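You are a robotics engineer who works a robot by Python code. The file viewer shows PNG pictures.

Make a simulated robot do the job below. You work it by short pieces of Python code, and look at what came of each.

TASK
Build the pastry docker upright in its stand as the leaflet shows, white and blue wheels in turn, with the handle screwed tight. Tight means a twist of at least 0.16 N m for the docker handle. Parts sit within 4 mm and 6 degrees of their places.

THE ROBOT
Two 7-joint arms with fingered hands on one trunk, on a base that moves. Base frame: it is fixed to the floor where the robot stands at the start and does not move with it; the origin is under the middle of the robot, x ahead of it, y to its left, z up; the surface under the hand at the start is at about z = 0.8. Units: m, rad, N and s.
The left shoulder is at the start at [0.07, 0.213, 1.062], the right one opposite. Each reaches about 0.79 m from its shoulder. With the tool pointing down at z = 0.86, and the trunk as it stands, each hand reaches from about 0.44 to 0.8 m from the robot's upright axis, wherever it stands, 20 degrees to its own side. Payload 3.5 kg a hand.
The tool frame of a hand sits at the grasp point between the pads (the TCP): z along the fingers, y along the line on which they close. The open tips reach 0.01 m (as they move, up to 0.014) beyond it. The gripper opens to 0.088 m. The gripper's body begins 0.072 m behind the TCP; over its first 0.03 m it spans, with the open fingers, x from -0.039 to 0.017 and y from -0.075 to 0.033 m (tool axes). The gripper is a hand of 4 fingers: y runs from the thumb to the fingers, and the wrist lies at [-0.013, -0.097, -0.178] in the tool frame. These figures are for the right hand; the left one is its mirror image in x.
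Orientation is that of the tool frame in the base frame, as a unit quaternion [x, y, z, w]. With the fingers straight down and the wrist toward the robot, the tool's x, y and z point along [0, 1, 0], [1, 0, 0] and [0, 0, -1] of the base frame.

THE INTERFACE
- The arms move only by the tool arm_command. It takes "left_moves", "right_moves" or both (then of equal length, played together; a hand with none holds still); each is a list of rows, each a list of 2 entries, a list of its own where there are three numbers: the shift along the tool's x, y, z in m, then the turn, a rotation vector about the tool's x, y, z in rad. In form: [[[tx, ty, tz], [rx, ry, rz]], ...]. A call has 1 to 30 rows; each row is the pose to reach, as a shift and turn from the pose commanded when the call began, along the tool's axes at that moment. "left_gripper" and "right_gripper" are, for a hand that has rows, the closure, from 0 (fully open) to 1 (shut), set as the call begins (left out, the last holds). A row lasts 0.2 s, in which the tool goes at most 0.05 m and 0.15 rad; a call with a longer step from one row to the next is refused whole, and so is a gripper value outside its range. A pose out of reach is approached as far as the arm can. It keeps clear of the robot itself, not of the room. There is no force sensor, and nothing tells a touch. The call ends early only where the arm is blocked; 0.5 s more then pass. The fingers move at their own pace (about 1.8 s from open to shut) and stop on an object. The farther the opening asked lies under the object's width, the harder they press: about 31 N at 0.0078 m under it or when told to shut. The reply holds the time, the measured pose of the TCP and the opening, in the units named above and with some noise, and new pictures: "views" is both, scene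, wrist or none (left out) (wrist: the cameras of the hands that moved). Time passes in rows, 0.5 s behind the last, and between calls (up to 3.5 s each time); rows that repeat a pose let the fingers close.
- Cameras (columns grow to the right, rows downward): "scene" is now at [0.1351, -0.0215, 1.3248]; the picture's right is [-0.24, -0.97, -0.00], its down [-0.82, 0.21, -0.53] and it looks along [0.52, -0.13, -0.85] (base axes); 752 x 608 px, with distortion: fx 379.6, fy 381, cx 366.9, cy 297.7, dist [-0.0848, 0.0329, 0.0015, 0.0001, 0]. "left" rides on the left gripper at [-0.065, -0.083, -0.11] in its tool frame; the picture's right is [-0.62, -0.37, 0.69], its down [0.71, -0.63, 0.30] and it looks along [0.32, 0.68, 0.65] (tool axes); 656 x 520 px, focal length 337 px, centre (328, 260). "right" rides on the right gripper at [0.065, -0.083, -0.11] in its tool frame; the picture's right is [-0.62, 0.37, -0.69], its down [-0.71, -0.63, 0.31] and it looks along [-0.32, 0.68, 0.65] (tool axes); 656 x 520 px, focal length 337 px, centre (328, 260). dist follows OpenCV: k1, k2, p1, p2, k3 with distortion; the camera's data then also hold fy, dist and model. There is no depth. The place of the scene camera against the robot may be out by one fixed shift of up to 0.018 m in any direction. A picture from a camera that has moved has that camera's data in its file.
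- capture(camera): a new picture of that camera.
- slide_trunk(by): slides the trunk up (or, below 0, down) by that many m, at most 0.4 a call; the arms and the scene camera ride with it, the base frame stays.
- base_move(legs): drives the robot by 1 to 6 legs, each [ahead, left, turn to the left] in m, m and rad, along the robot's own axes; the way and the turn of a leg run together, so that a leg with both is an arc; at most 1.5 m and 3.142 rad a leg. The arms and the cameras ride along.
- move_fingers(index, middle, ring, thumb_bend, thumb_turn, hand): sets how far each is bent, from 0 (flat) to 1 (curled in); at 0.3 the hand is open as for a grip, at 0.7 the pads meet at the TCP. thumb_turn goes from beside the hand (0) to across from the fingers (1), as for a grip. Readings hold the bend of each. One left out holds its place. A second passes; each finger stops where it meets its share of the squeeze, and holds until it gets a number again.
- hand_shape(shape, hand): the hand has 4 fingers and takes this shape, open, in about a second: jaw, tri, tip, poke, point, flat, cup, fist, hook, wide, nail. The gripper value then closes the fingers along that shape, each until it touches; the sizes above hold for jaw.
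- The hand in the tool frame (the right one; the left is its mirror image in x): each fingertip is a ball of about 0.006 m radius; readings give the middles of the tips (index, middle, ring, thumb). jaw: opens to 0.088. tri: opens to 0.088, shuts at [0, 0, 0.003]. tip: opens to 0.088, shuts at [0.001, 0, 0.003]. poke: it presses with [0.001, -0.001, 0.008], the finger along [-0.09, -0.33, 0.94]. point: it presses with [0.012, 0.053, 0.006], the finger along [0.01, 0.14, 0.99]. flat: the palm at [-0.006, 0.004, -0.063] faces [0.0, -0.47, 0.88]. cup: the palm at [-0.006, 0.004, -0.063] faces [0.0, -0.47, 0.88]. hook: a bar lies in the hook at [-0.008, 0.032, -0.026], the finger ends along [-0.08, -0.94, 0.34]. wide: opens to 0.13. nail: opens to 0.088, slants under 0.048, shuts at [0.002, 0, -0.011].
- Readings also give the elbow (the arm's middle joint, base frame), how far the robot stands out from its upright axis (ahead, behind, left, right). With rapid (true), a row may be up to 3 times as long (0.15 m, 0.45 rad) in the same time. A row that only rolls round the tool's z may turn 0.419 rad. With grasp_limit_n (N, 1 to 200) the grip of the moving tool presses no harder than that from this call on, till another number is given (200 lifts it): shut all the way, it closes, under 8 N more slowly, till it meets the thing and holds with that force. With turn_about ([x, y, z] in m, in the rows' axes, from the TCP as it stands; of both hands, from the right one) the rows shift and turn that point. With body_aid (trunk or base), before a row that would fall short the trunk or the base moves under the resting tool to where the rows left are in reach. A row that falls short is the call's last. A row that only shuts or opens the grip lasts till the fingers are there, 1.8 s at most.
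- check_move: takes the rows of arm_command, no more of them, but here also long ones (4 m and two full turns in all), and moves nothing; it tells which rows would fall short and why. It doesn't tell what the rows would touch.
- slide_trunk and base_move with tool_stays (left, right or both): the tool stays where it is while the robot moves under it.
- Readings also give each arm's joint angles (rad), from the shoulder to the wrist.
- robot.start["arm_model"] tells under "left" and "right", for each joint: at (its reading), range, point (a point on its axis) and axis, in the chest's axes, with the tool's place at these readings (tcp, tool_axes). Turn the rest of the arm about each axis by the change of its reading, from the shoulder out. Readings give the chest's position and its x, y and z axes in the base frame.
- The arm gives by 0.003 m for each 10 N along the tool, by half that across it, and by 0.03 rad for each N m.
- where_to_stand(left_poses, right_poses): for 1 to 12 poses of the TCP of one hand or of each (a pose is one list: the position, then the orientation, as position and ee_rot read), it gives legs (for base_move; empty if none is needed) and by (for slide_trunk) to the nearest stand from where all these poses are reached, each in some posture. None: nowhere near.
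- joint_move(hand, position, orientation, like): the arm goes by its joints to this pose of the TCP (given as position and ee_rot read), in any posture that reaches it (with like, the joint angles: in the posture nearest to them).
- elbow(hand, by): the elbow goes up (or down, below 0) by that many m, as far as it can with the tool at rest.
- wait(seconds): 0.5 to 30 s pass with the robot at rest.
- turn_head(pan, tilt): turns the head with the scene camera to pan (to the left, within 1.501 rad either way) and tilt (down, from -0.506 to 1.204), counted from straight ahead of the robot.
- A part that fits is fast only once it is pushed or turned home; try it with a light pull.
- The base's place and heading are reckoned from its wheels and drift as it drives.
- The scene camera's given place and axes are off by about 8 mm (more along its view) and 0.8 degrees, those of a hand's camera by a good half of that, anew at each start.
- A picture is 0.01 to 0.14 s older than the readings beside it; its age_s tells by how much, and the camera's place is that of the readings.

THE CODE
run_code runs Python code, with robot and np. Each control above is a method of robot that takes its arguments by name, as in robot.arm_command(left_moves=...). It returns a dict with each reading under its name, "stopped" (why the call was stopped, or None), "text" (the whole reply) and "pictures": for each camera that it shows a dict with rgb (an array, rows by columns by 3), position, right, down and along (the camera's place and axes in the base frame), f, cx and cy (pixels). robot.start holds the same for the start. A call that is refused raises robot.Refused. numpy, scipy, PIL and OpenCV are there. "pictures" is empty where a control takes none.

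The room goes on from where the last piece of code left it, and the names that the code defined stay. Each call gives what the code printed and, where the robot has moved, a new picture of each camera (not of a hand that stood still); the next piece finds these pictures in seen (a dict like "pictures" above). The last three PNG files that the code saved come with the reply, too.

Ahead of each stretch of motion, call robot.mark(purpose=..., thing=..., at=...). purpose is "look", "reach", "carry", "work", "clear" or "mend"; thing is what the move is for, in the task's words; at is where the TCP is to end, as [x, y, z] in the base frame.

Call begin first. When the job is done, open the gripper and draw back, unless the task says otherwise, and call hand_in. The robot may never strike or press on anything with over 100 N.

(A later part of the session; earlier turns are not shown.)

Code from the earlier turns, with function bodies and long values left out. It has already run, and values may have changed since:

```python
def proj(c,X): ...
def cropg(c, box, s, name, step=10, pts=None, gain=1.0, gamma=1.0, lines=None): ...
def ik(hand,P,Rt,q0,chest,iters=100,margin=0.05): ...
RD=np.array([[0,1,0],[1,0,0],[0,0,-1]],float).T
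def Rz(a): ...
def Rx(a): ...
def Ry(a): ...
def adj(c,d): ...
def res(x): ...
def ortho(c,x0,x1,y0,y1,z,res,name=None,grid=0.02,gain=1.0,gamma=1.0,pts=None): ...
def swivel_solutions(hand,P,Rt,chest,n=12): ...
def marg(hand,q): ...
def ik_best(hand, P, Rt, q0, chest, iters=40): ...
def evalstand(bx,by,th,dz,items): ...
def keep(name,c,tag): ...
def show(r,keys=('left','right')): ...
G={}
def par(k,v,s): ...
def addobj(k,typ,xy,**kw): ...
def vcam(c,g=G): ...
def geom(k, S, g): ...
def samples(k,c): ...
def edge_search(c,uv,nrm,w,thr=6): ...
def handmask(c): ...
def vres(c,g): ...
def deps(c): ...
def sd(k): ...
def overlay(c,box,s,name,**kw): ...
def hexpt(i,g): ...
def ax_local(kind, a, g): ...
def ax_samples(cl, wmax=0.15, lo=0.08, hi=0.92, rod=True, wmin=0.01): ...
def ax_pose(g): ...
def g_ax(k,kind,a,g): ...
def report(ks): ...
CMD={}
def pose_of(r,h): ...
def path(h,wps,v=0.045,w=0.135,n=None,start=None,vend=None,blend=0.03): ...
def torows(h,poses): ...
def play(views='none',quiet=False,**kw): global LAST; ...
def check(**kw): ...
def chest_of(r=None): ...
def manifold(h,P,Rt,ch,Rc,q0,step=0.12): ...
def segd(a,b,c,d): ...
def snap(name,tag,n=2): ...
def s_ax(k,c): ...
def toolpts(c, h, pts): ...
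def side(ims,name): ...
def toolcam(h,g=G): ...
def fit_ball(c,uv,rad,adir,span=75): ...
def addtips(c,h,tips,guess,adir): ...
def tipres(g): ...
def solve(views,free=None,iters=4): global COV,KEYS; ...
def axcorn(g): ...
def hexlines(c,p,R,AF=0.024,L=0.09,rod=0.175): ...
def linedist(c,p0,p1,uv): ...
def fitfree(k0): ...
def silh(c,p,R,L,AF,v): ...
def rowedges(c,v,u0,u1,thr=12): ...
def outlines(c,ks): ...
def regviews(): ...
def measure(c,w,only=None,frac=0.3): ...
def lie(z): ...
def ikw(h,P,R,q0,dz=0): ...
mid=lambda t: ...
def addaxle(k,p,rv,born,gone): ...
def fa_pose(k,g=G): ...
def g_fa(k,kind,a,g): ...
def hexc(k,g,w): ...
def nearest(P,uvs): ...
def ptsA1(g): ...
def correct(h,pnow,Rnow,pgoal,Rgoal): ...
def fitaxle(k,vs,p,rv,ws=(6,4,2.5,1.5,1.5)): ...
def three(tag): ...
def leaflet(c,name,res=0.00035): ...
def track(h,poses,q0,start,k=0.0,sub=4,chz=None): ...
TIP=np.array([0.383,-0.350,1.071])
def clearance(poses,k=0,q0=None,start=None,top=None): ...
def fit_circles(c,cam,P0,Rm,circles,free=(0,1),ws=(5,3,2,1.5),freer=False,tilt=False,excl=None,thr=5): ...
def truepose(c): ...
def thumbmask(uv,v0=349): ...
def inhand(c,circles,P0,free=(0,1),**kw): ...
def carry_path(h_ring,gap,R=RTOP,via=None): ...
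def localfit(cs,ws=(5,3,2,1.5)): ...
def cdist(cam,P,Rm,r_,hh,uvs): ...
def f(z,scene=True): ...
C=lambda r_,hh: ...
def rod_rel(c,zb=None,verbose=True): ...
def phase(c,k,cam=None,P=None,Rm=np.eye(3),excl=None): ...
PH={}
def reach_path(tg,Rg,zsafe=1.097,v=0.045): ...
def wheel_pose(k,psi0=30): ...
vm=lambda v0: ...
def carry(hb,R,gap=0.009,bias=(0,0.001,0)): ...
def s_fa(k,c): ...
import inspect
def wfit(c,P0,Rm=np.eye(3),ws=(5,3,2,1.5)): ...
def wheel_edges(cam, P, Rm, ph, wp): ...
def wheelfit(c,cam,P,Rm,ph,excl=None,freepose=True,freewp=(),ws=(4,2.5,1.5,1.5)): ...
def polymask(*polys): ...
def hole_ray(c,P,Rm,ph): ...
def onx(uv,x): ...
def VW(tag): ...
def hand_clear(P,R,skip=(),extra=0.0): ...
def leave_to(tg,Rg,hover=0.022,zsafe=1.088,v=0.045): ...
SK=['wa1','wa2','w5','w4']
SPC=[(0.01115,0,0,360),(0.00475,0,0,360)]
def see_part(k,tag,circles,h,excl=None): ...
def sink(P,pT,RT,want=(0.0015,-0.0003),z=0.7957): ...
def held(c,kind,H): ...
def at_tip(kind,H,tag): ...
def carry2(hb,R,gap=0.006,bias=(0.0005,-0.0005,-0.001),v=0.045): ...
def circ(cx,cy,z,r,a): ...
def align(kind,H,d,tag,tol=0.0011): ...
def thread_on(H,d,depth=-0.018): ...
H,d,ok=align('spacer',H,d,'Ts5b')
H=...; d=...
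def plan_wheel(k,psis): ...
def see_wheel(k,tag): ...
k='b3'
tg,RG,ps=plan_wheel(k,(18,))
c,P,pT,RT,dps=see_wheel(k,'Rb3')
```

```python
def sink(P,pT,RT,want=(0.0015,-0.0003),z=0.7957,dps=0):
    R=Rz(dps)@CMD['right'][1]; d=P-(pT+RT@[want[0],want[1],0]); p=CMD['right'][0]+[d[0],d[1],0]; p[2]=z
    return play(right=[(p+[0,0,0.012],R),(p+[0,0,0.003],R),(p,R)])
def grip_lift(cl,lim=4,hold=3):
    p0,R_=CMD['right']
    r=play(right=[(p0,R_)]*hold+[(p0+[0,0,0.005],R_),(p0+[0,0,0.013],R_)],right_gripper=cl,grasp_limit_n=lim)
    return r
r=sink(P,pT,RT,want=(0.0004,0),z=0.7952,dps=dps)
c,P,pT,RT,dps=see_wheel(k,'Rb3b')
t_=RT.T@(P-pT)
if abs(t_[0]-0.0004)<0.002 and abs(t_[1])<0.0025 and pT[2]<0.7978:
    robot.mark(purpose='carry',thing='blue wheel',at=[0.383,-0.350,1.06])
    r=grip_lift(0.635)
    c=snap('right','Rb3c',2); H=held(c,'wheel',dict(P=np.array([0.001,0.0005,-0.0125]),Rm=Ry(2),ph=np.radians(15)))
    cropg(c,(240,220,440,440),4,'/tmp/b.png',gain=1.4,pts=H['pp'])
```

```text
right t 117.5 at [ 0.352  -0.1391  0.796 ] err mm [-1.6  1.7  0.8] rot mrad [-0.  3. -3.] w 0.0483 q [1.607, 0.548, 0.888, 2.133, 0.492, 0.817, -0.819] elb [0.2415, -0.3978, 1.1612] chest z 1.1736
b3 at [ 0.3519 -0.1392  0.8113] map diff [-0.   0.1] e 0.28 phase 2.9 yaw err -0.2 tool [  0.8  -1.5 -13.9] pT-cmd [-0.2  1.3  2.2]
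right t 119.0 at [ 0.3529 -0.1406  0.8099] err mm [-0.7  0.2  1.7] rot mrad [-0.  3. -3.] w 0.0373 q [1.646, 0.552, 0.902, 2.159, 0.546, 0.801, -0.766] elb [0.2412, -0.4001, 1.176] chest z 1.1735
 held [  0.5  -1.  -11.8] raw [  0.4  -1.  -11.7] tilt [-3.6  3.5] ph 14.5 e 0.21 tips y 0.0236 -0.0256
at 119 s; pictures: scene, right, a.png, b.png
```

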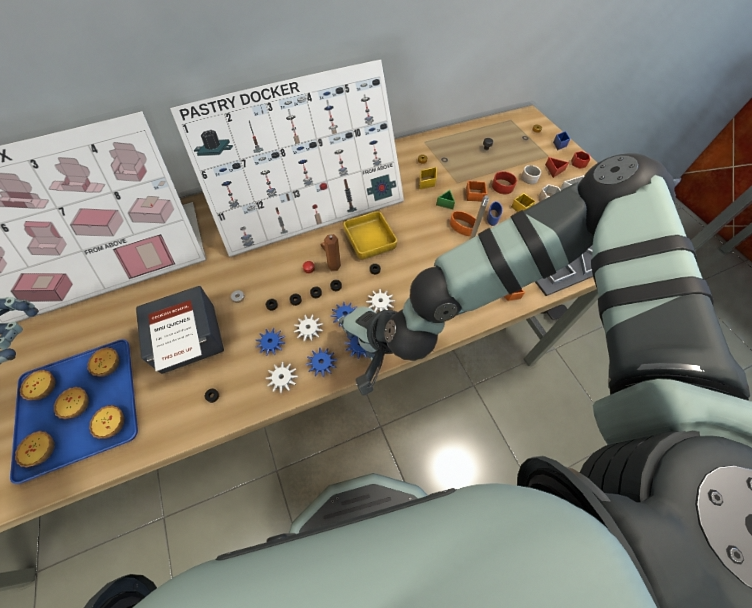

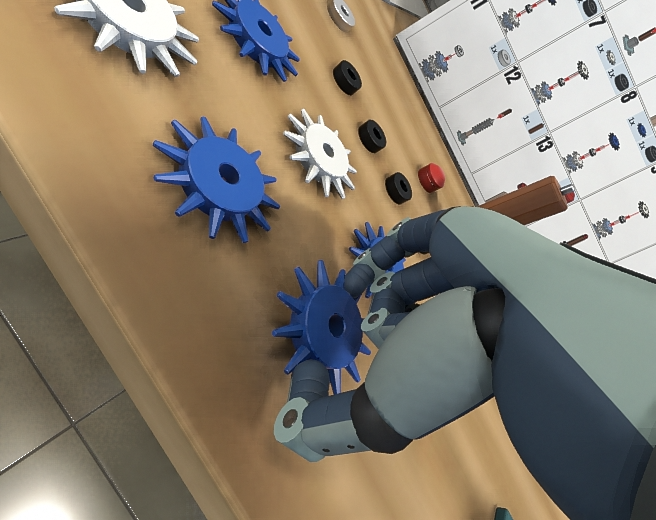

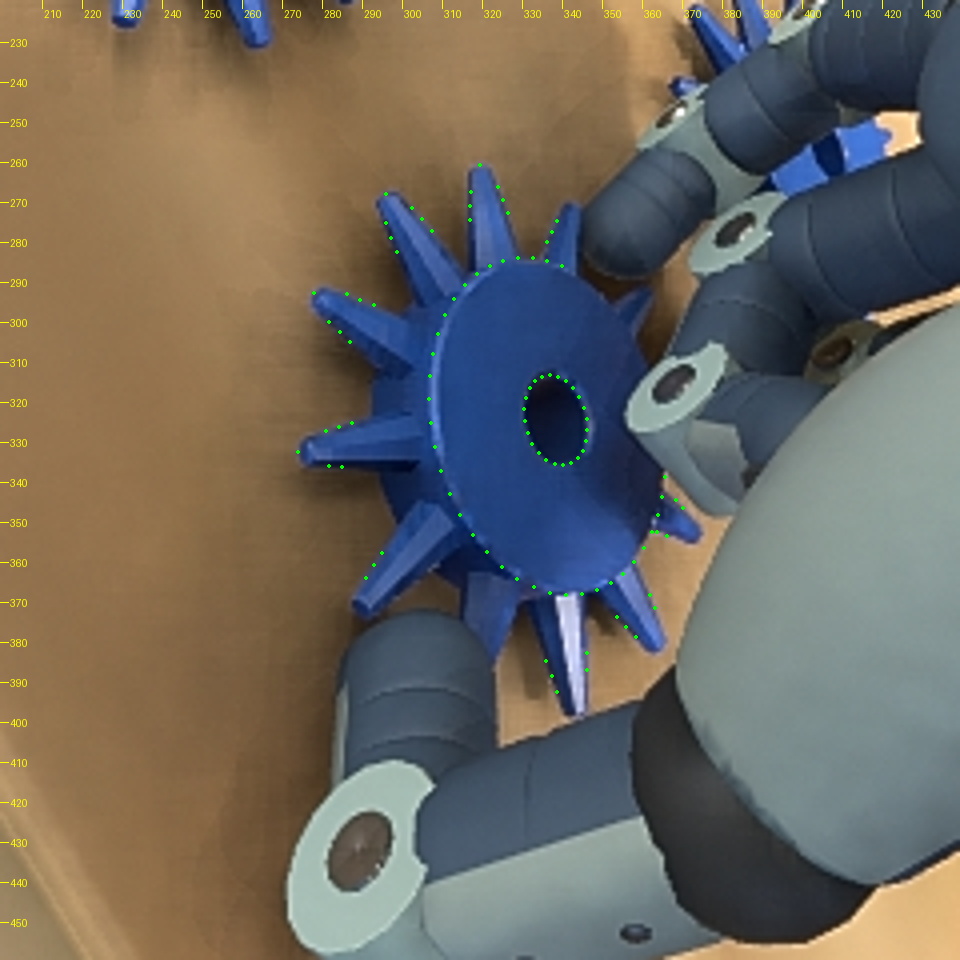

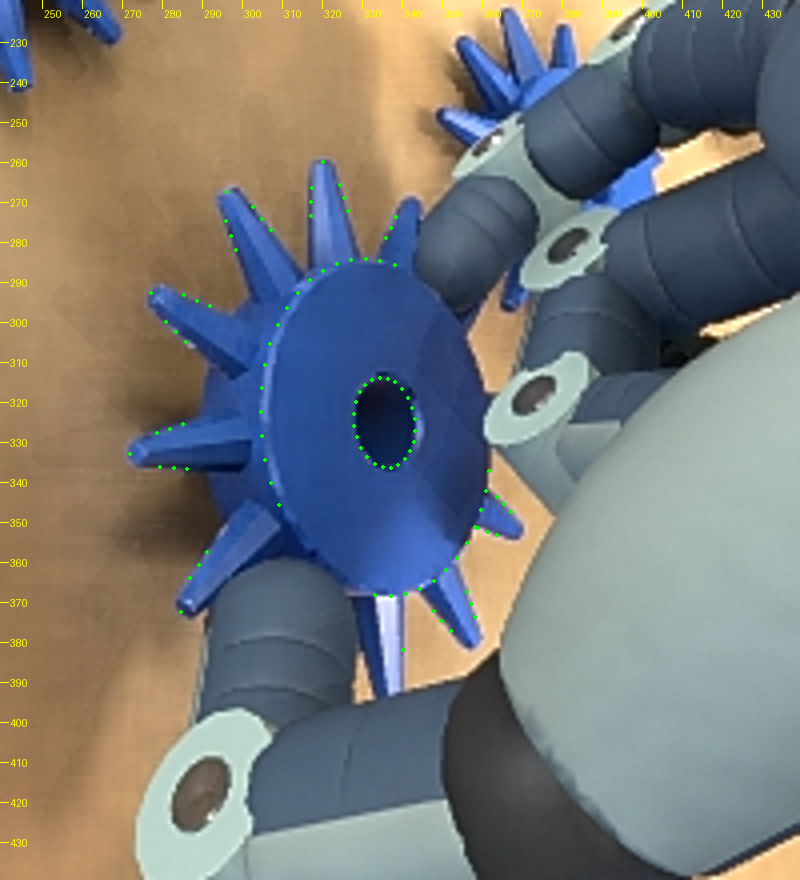

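```python
r=robot.wait(seconds=0.8); LAST=r; print(r['time_s'],r['right_fingertips'],r['right_gripper_width'])
c=snap('right','Rb3d',2); H=held(c,'wheel',H)
cropg(c,(240,220,440,440),4,'/tmp/b.png',gain=1.4,pts=H['pp'])
```

```text
119.8 [[0.0006, 0.0236, -0.0107], [-0.0067, -0.0023, -0.0465], [-0.0204, -0.0047, -0.0522], [0.0006, -0.0247, -0.0116]] 0.0369
 held [  0.9  -0.6 -11.5] raw [  1.1  -0.9 -11.8] tilt [-3.4  4.2] ph 15.1 e 0.22 tips y 0.0236 -0.0247
at 120 s; pictures: scene, b.png
```

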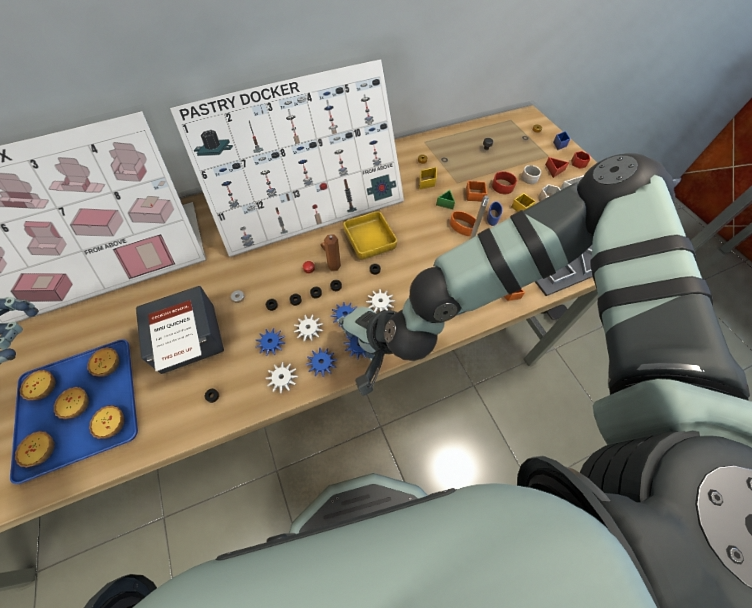

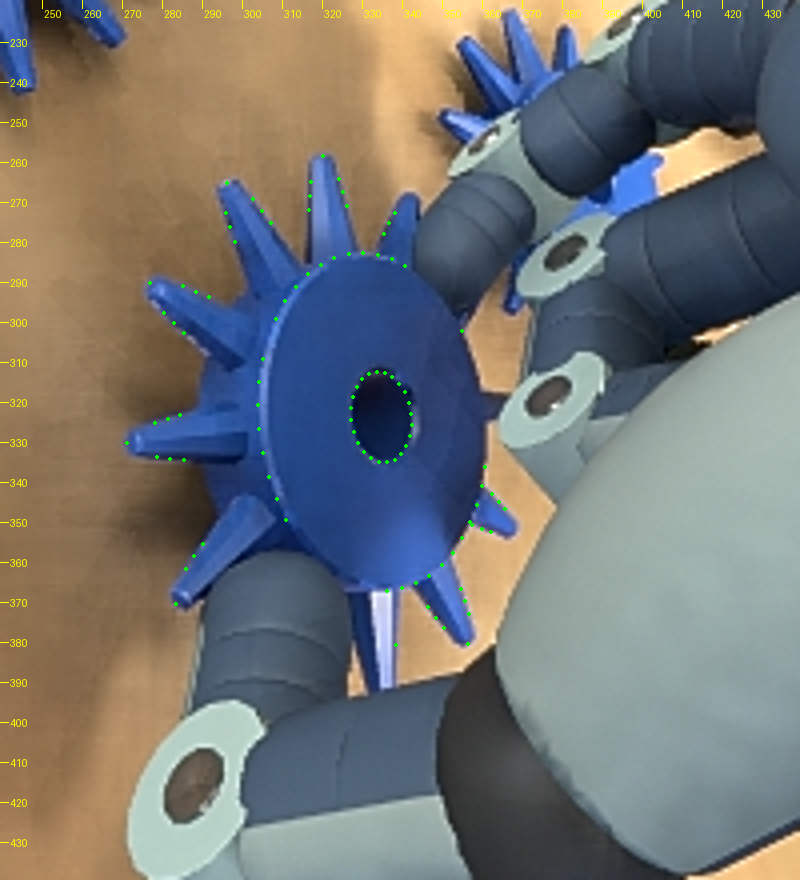

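```python
SK.append('b3'); WMIN=0.045
Rt=Rz(np.degrees(H['ph']))@RD@H['Rm'].T
ps=carry2(H['hb'],Rt,gap=0.007,bias=(0.0003,0.001,-0.001)); print(len(ps),clearance(ps,k=0.3)[0])
r=play(right=ps)
c,H,d=at_tip('wheel',H,'Tb3a')
H,d,ok=align('wheel',H,d,'Tb3b',tol=0.001)
ax=np.degrees((CMD['right'][1]@H['Rm'][:,2])[:2])
if ok and np.linalg.norm(ax)<2.5:
    r=thread_on(H,d,depth=-0.019)
    c,H,d=at_tip('wheel',H,'Tb3c')
```

```text
13 min arm-axle 0.146, end q [ 2.47  1.1   1.    2.04  1.14 -0.12 -1.04] elbow [ 0.07 -0.49  1.29] margin 0.15 err 0.0001
right t 122.8 at [ 0.3812 -0.3513  1.0754] err mm [-2.5 -0.6  0.4] rot mrad [-6. -0. -2.] w 0.0363 q [2.468, 1.115, 1.047, 2.049, 1.178, -0.117, -1.044] elb [0.0692, -0.494, 1.2803] chest z 1.1714
 held [  1.3  -0.9 -12.2] raw [  1.2  -0.8 -12.1] tilt [-2.3  5.5] ph 15.0 e 0.15 tips y 0.0228 -0.0247
 hole bottom - TIP [-2.5  1.7  8.3] axis deg [-1.3  0.7] pT-cmd [-2.3  0.2  1.7]
right t 123.6 at [ 0.3847 -0.3524  1.0717] err mm [-1.2 -0.2  1.5] rot mrad [-4. -1. -5.] w 0.0363 q [2.454, 1.114, 1.04, 2.04, 1.162, -0.108, -1.054] elb [0.0708, -0.4943, 1.2834] chest z 1.1714
 held [  1.3  -0.9 -12.2] raw [  1.2  -0.8 -12.1] tilt [-2.3  5.4] ph 15.1 e 0.14 tips y 0.0228 -0.0247
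 hole bottom - TIP [1.  0.1 3.9] axis deg [-1.3  0.7] pT-cmd [-0.9  0.1  2. ]
right t 125.1 at [ 0.3849 -0.3512  1.0526] err mm [-0.3  1.1  2.5] rot mrad [-6. -3. -3.] w 0.0332 q [2.421, 1.127, 1.018, 2.065, 1.124, -0.059, -1.052] elb [0.0727, -0.4993, 1.2716] chest z 1.1712
 held [  3.8  -1.7 -15.4] raw [  5.9  -4.3 -18.5] tilt [ 3.6 10.1] ph 14.1 e 0.66 tips y 0.0218 -0.0234
 hole bottom - TIP [ -2.1   4.6 -11.2] axis deg [-8.   3.6] pT-cmd [-0.9  1.6  3.9]
at 125 s; pictures: scene, right, a.png
```

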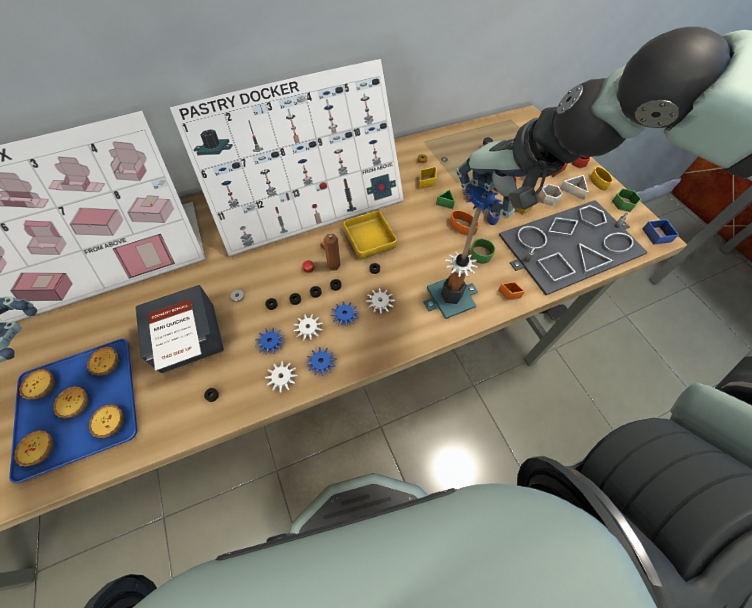

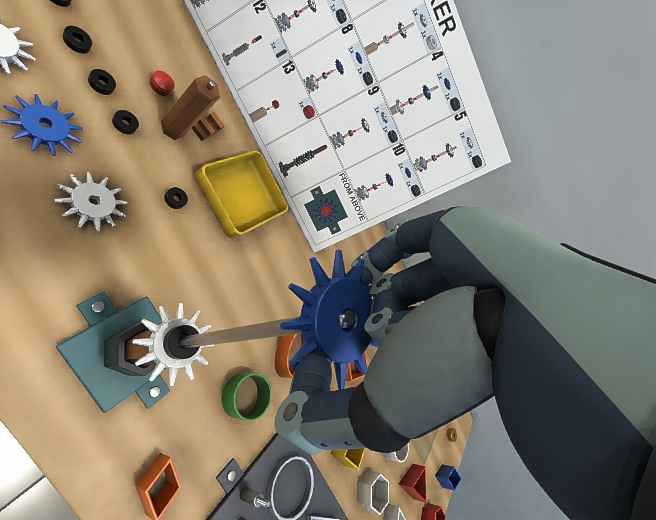

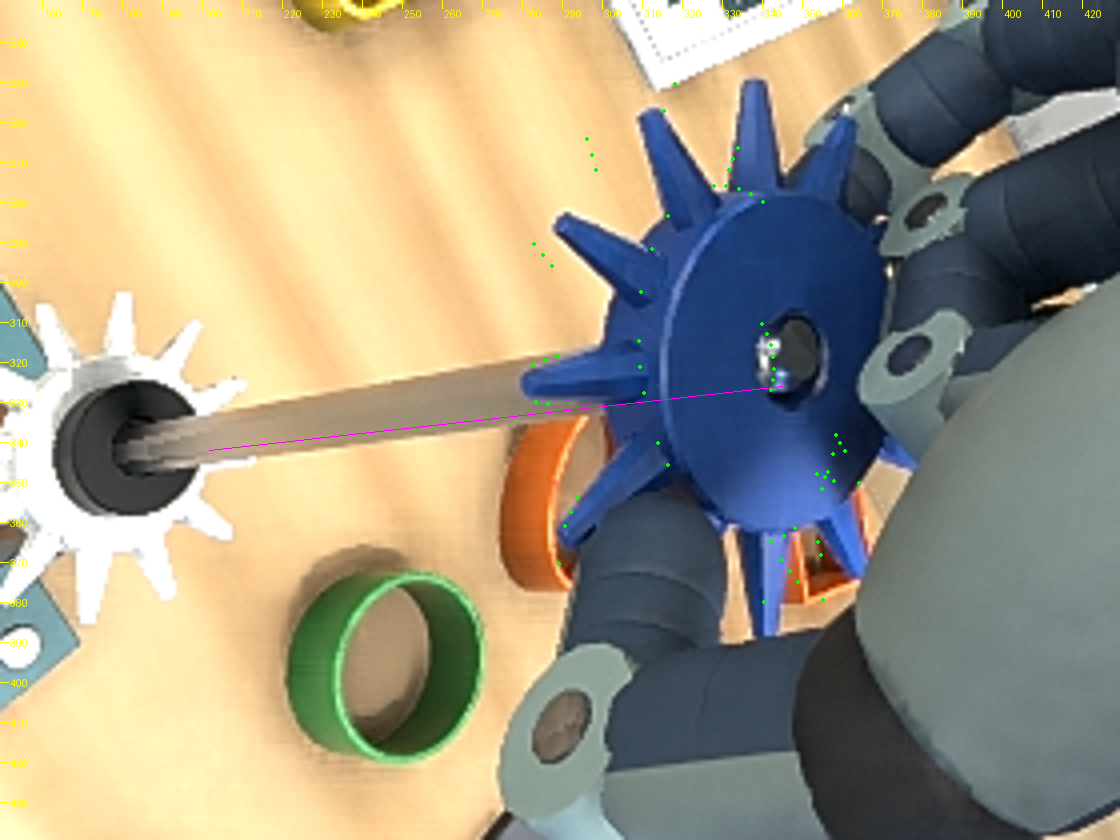

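```python
robot.mark(purpose='clear',thing='blue wheel',at=[0.385,-0.351,1.096])
r=play(right=[CMD['right']],right_gripper=0.44)
c=snap('right','Tb3d',2); c['skip']=tuple(SK); localfit([c]); q=vcam(c); pT,RT=truepose(c); print(pT-CMD['right'][0])
cropg(c,(130,230,430,440),4,'/tmp/a.png',gain=1.2,lines=[proj(q,np.array([TIP,TIP-[0,0,0.12]]))])
```

```text
right t 126.6 at [ 0.3836 -0.3522  1.049 ] err mm [-1.6  0.1 -1.1] rot mrad [-4. -1. -3.] w 0.0495 q [2.417, 1.134, 1.014, 2.072, 1.122, -0.056, -1.054] elb [0.0699, -0.5009, 1.2715] chest z 1.1709
[-0.0014  0.0012  0.0013]
at 127 s; pictures: scene, right, a.png
```

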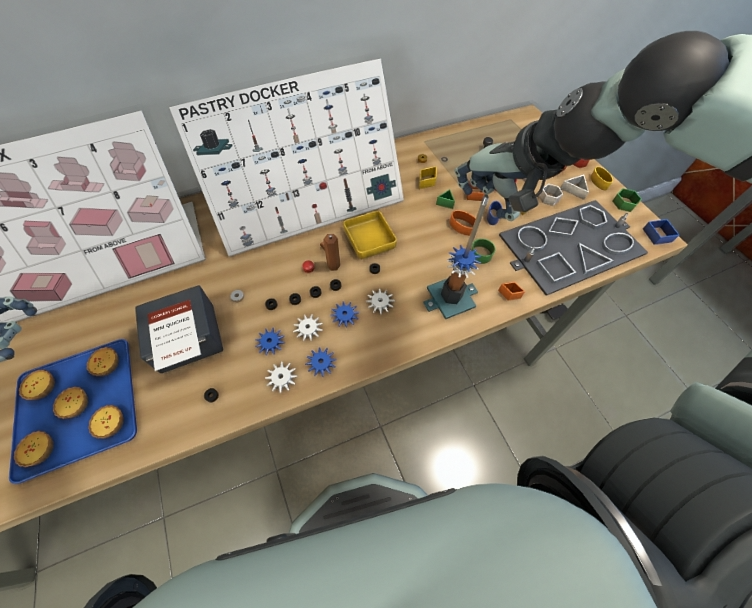

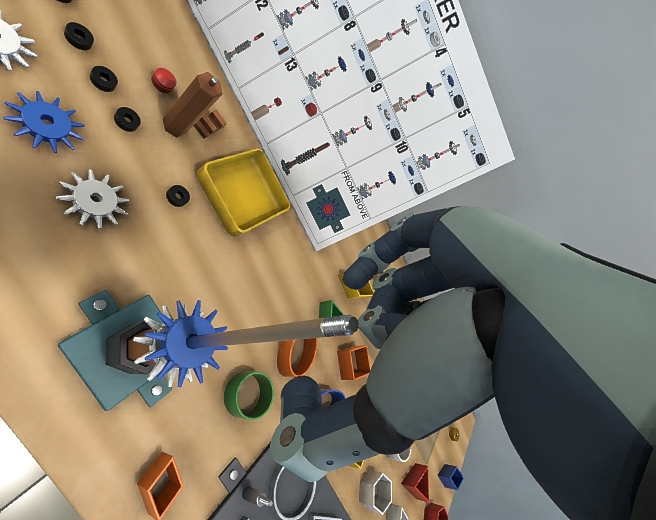

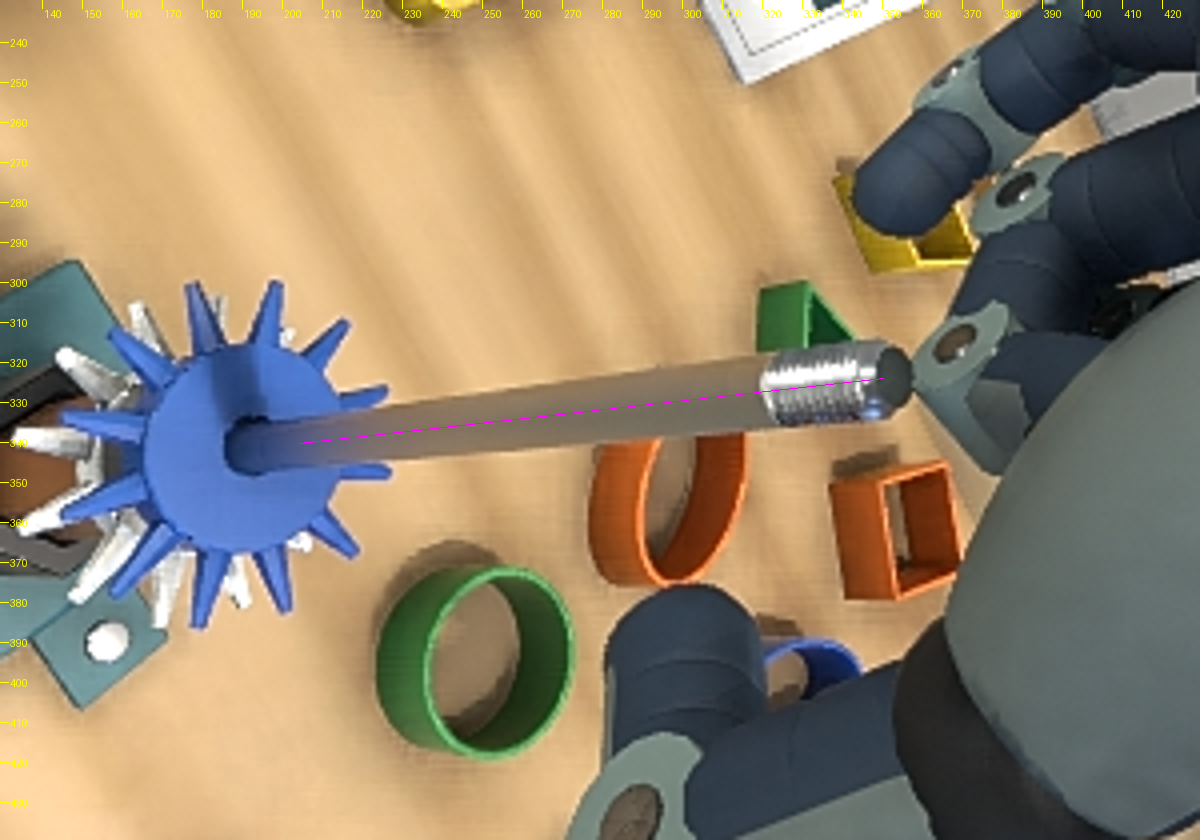

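```python
def stack_top(c,z0,ph0=0.0):
    q=vcam(c); a_,b_=proj(q,np.array([[TIP[0],TIP[1],z0],TIP])); n_=np.array([-(b_-a_)[1],(b_-a_)[0]]); n_/=np.linalg.norm(n_)
    m_=polymask([a_+n_*8,b_+n_*13,b_-n_*13,a_-n_*8])
    best=None
    for p_ in np.radians([0,10,-10]):
        o=wheelfit(c,q,[TIP[0],TIP[1],z0],np.diag([1,-1,-1.]),p_,excl=m_)
        if best is None or o[4]<best[4]: best=o
    print('stack top',best[0],'axis',best[1][:,2],'phase',round(-np.degrees(best[2]),1),'e',round(best[4],2)); return best
o=stack_top(c,0.932)
k='s6'; tg=np.array([G[k+'x'],G[k+'y'],0.797]); print(tg)
for psi in (-50,-55,-60,-65):
    for roll in (0,-4,-8,4):
        R=Rz(psi)@RD@Ry(roll); P_=tg+[0,0,0.011]-R@[0.0015,0,-0.011]
        print(psi,roll,hand_clear(P_,R,skip=SK+[k],extra=-0.001),end='; ')
    print()
```

```text
stack top [ 0.3817 -0.3488  0.9379] axis [-0.0054  0.0071 -1.    ] phase 14.6 e 0.15
[ 0.5048 -0.2359  0.797 ]
-50 0 ('tray', np.float64(0.1)); -50 -4 ('tray', np.float64(-1.1)); -50 -8 ('tray', np.float64(-2.2)); -50 4 ('tray', np.float64(1.2)); 
-55 0 ('tray', np.float64(2.2)); -55 -4 ('tray', np.float64(0.8)); -55 -8 ('tray', np.float64(-0.6)); -55 4 ('tray', np.float64(3.6)); 
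-60 0 ('tray', np.float64(4.7)); -60 -4 ('h', np.float64(2.7)); -60 -8 ('tray', np.float64(1.6)); -60 4 ('tray', np.float64(6.2)); 
-65 0 ('h', np.float64(-1.5)); -65 -4 ('h', np.float64(-3.6)); -65 -8 ('h', np.float64(-3.3)); -65 4 ('h', np.float64(2.3));
at 127 s; pictures: none, as the robot has not moved
```

```python
def path_clear(ps,skip,extra=0.0):
    res=[hand_clear(p_,R_,skip=skip,extra=extra) for p_,R_ in ps]; return min(res,key=lambda t:t[1])
def sink(P,pT,RT,want=(0.0015,-0.0003),z=0.7957,dps=0):
    R=Rz(dps)@CMD['right'][1]; d=P-(pT+RT@[want[0],want[1],-0.012]); p=CMD['right'][0]+[d[0],d[1],0]; p[2]=z
    return play(right=[(p+[0,0,0.012],R),(p+[0,0,0.003],R),(p,R)])
RG=Rz(-58)@RD@Ry(3); tg=np.array([G[k+'x'],G[k+'y'],0.808])-RG@[0.0015,0,-0.011]
ps=leave_to(tg,RG,hover=0.025); print(len(ps),clearance(ps,k=0.3)[0],path_clear(ps+[(tg,RG)],SK+[k],-0.001)); check(right=ps)
robot.mark(purpose='reach',thing='spacer',at=list(map(float,tg)))
r=play(right=ps,right_gripper=0.655)
c,P,pT,RT,pp=see_part(k,'Rs6',SPC,0.008)
cropg(c,(200,200,440,440),4,'/tmp/a.png',gain=1.5,pts=pp)
```

```text
16 min arm-axle 0.147, end q [ 1.76 -0.02  0.68  1.33  1.1   0.15  0.7 ] elbow [ 0.29 -0.25  1.21] margin 0.17 err 0.0002 ('tray', np.float64(4.8))
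every row is in reach
right fingertips at the last pose, as now bent (base frame): [[0.519, -0.262, 0.832], [0.495, -0.239, 0.861], [0.481, -0.244, 0.868], [0.486, -0.209, 0.832]]
right t 130.3 at [ 0.5065 -0.2327  0.8218] err mm [ 2.5  3.7 -0.1] rot mrad [-4.  3.  5.] w 0.0305 q [1.791, -0.045, 0.628, 1.353, 1.066, 0.115, 0.735] elb [0.2914, -0.2416, 1.2152] chest z 1.1715
s6 at [ 0.5047 -0.2346  0.8091] map diff [-0.1  1.3] e 0.27 tool [-3.3  0.3 12.8] pT-cmd [2.8 3.5 0.1] tips [0.0013, 0.021, -0.0106] [0.0011, -0.0223, -0.0118]
at 130 s; pictures: scene, right, a.png
```

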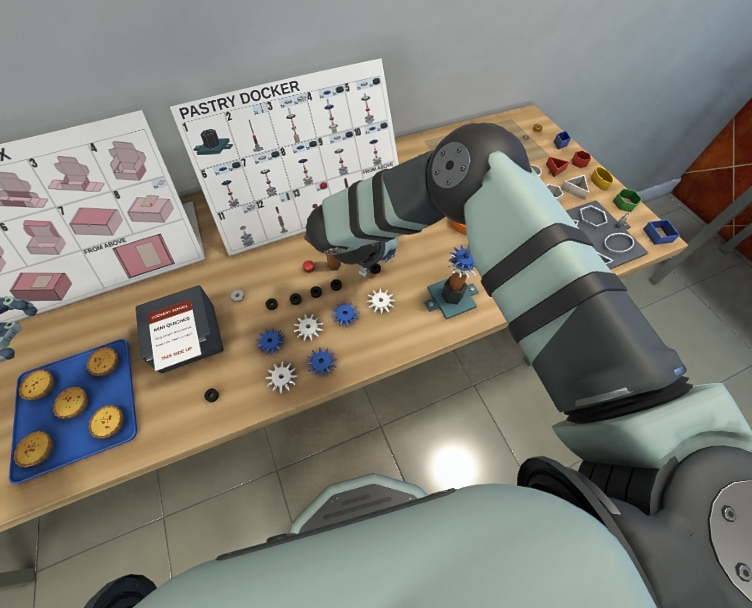

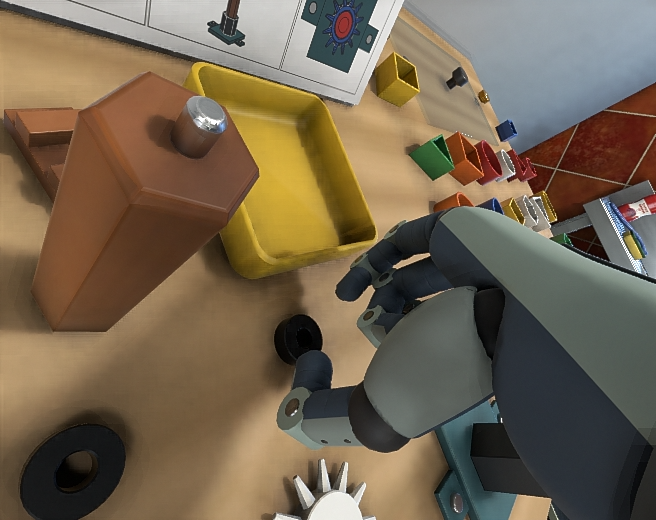

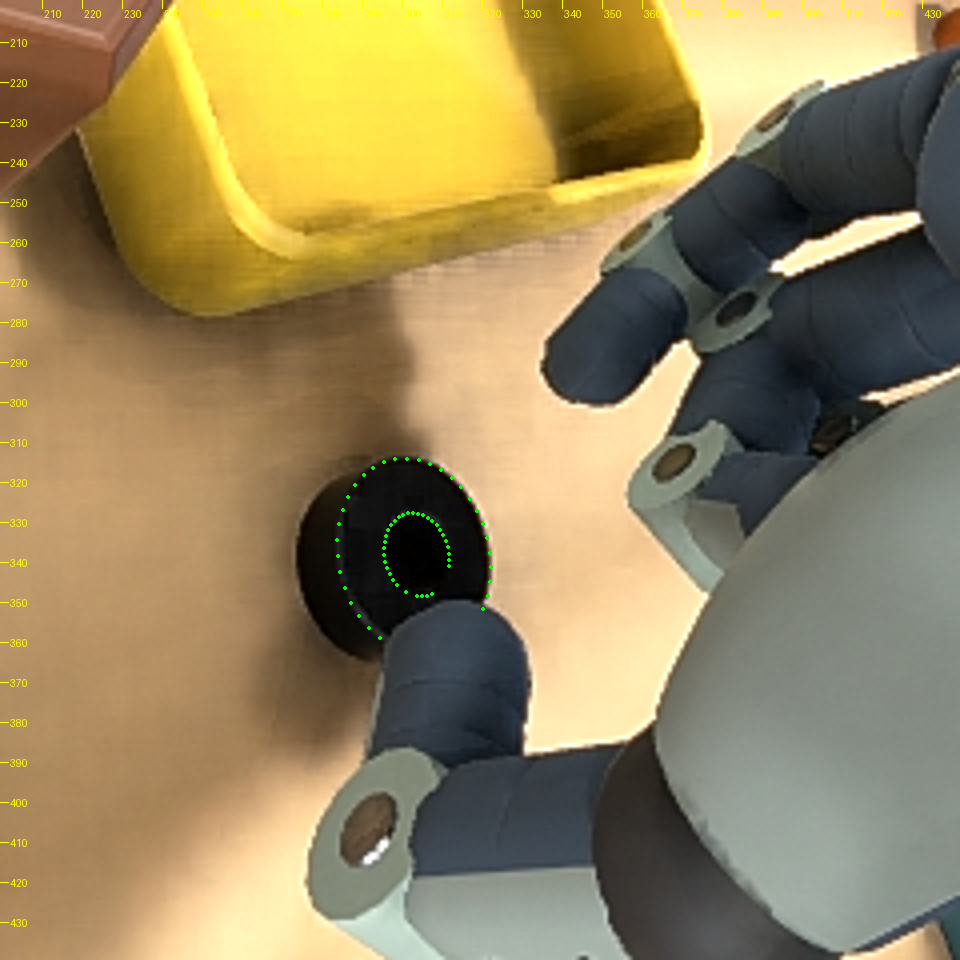

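```python
G[k+'x'],G[k+'y']=P[:2]
def lower(P,pT,RT,want,z,dps=0,gain=1.0):
    R=Rz(dps)@CMD['right'][1]; d=gain*(P-(pT+RT@[want[0],want[1],-0.012])); p0=CMD['right'][0]; p=p0+[d[0],d[1],0]; p[2]=z
    h=p0[2]-z
    return play(right=[(p+[0,0,0.3*h],R),(p,R)])
r=lower(P,pT,RT,(0.0014,-0.0005),0.806)
c,P,pT,RT,pp=see_part(k,'Rs6b',SPC,0.008)
r=lower(P,pT,RT,(0.0014,-0.0005),0.7957)
c,P,pT,RT,pp=see_part(k,'Rs6c',SPC,0.008)
cropg(c,(200,200,440,440),4,'/tmp/a.png',gain=1.5,pts=pp)
```

```text
right t 130.9 at [ 0.5017 -0.2377  0.8064] err mm [0.2 1.3 0.4] rot mrad [-4.  3.  3.] w 0.0305 q [1.756, -0.04, 0.611, 1.347, 1.047, 0.143, 0.742] elb [0.2921, -0.2443, 1.2023] chest z 1.1715
s6 at [ 0.5047 -0.2355  0.8091] map diff [-0.  -0.9] e 0.49 tool [ 3.3 -0.6 -2.2] pT-cmd [0.8 1.2 0.7] tips [0.0013, 0.021, -0.0106] [0.0011, -0.0223, -0.0118]
right t 131.6 at [ 0.5028 -0.2379  0.7948] err mm [-0.6 -0.3 -0.9] rot mrad [-4.  3.  3.] w 0.0305 q [1.724, -0.051, 0.599, 1.312, 1.033, 0.148, 0.737] elb [0.2926, -0.2399, 1.1936] chest z 1.1715
s6 at [ 0.5048 -0.2356  0.8091] map diff [ 0.1 -1. ] e 0.4 tool [  1.9  -1.1 -12.7] pT-cmd [0.9 0.4 0.6] tips [0.0013, 0.021, -0.0106] [0.0011, -0.0223, -0.0118]
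at 132 s; pictures: scene, right, a.png
```

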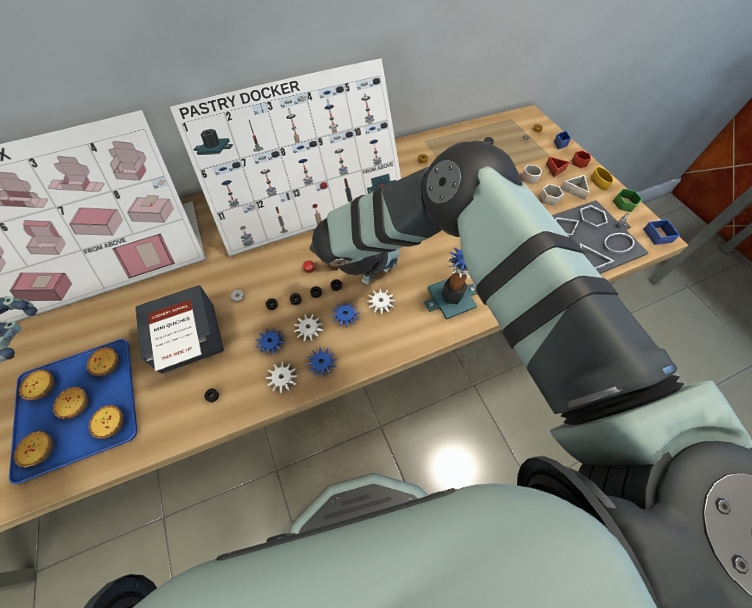

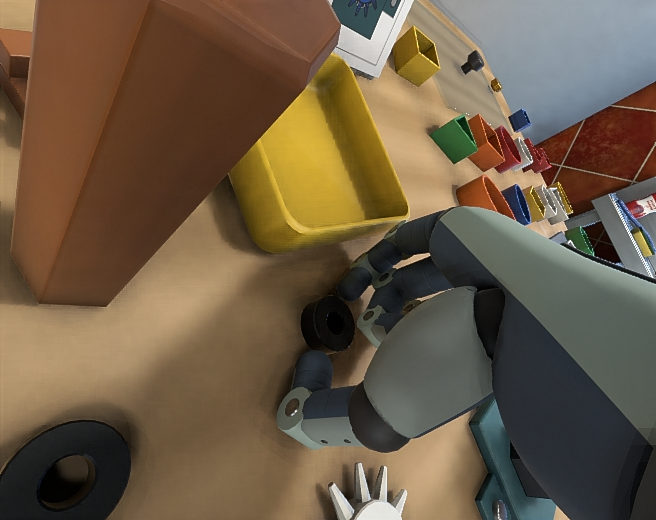

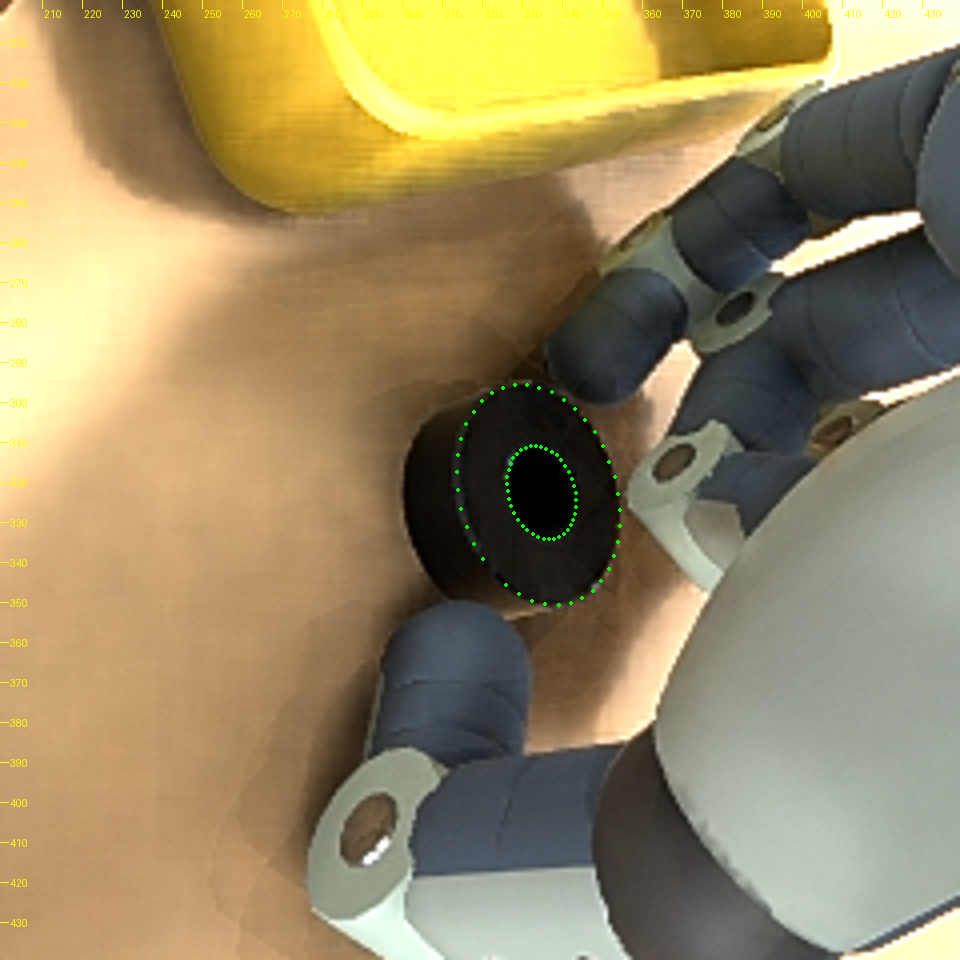

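```python
def thread_on(H,d,ins=0.0095,bias=(0.0002,-0.0004)):
    p,R=CMD['right']; p=p-[0.7*d[0],0.7*d[1],0]+[bias[0],bias[1],0]
    zs=([d[2]-0.002] if d[2]>0.004 else [])+[d[2]+0.001,d[2]+0.004,d[2]+0.007,d[2]+ins]
    return play(right=[(p-[0,0,z],R) for z in zs])
def fetch(kind,k,cl,psi=12,H0=None):
    """grip, lift, carry, line up, thread; stops early where a check fails"""
    global Rt
    robot.mark(purpose='carry',thing={'s':'spacer','w':'white wheel','b':'blue wheel'}[k[0]] if kind!='washer' else 'washer',at=[0.383,-0.350,1.06])
    r=grip_lift(cl,hold=3 if kind=='wheel' else 2)
    c=snap('right','G'+k,2)
    H=held(c,kind,H0 or (dict(P=np.array([0.001,-0.0005,-0.012]),Rm=Rx(-2)@Ry(3),ph=np.radians(15)) if kind=='wheel' else dict(P=np.array([0.0012,-0.001,-0.0123]))))
    cropg(c,(240,220,440,440),4,'/tmp/b.png',gain=1.5,pts=H['pp'])
    tl=np.degrees(np.arccos(H['Rm'][2,2]))
    if H['e']>0.45 or tl>8 or H['P'][2]>-0.0103 or abs(H['P'][0]-0.001)>0.002: print('CHECK GRIP'); return c,H,None,False
    SK.append(k)
    Rt=Rz(np.degrees(H['ph']) if kind=='wheel' else psi)@RD@(H['Rm']@(Rx(0.8)@Ry(1.2) if kind=='wheel' else np.eye(3))).T
    ps=carry2(H['hb'],Rt,gap=0.0065,bias=(0.0005,0.0005,-0.001)); print(len(ps),clearance(ps,k=0.3)[0],path_clear(ps,SK))
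    r=play(right=ps)
    c,H,d=at_tip(kind,H,'T'+k)
    H,d,ok=align(kind,H,d,'T'+k+'_',tol=0.001)
    ax=np.degrees((CMD['right'][1]@H['Rm'][:,2])[:2])
    if not ok or np.linalg.norm(ax)>2.5 or H['e']>0.45: print('CHECK ALIGN'); return c,H,d,False
    r=thread_on(H,d)
    c,H,d=at_tip(kind,H,'T'+k+'on')
    return c,H,d,True
WMIN=0.055
c,H,d,ok=fetch('spacer',k,0.785,psi=5)
```

```text
right t 133.1 at [ 0.5024 -0.2377  0.8092] err mm [-1.  -0.1  0.5] rot mrad [-4.  3.  3.] w 0.0187 q [1.763, -0.04, 0.611, 1.346, 1.047, 0.136, 0.738] elb [0.2933, -0.2417, 1.2046] chest z 1.1715
 held [  3.   -0.7 -12.6] raw [  3.1  -0.9 -12.8] tilt [-0.7 -4. ] ph 0.0 e 0.37 tips y 0.0142 -0.0159
CHECK GRIP
at 133 s; pictures: scene, right, b.png
```

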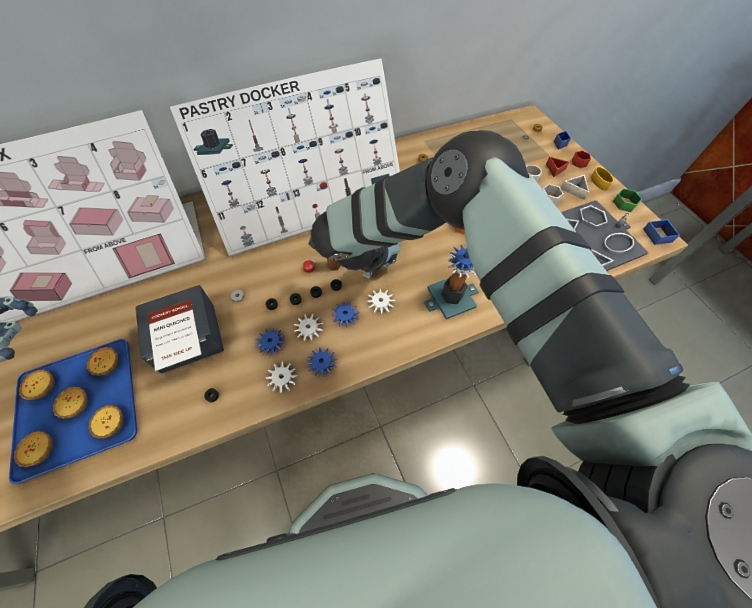

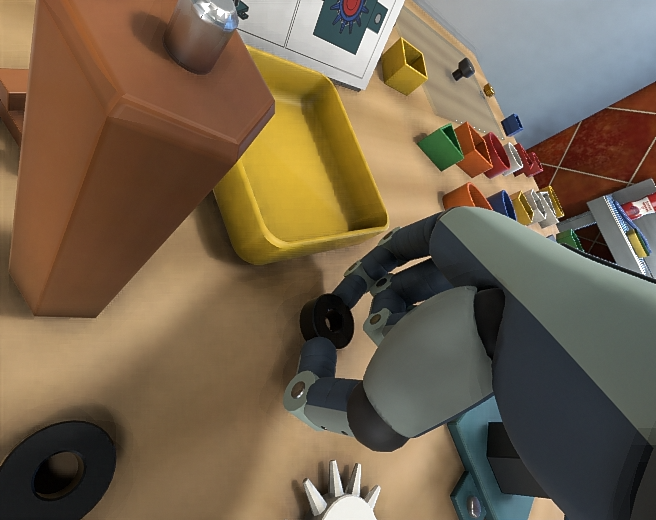

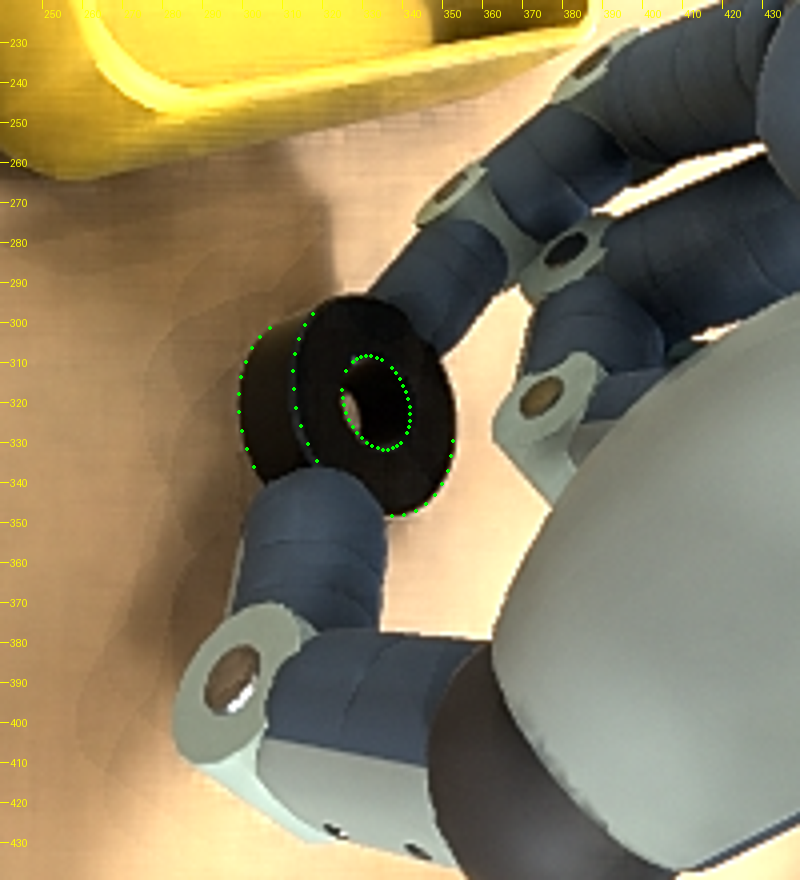

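```python
print(LAST['right_fingertips'])
r=robot.wait(seconds=0.8); LAST=r; print(r['time_s'],r['right_fingertips'],r['right_gripper_width'])
c=snap('right','Gs6b',2); H=held(c,'spacer',H)
cropg(c,(240,220,440,440),4,'/tmp/b.png',gain=1.5,pts=H['pp'])
```

```text
[[0.003, 0.0142, -0.0109], [-0.0071, -0.0025, -0.0459], [-0.0212, -0.0049, -0.0522], [0.0019, -0.0159, -0.012]]
133.9 [[0.0022, 0.0153, -0.0108], [-0.0067, -0.003, -0.0433], [-0.0216, -0.0059, -0.0489], [0.0009, -0.0167, -0.0107]] 0.0183
 held [  3.2  -0.9 -12.8] raw [  4.1  -2.1 -14.2] tilt [-3.2 -2.7] ph 0.0 e 0.42 tips y 0.0153 -0.0167
at 134 s; pictures: scene, b.png
```

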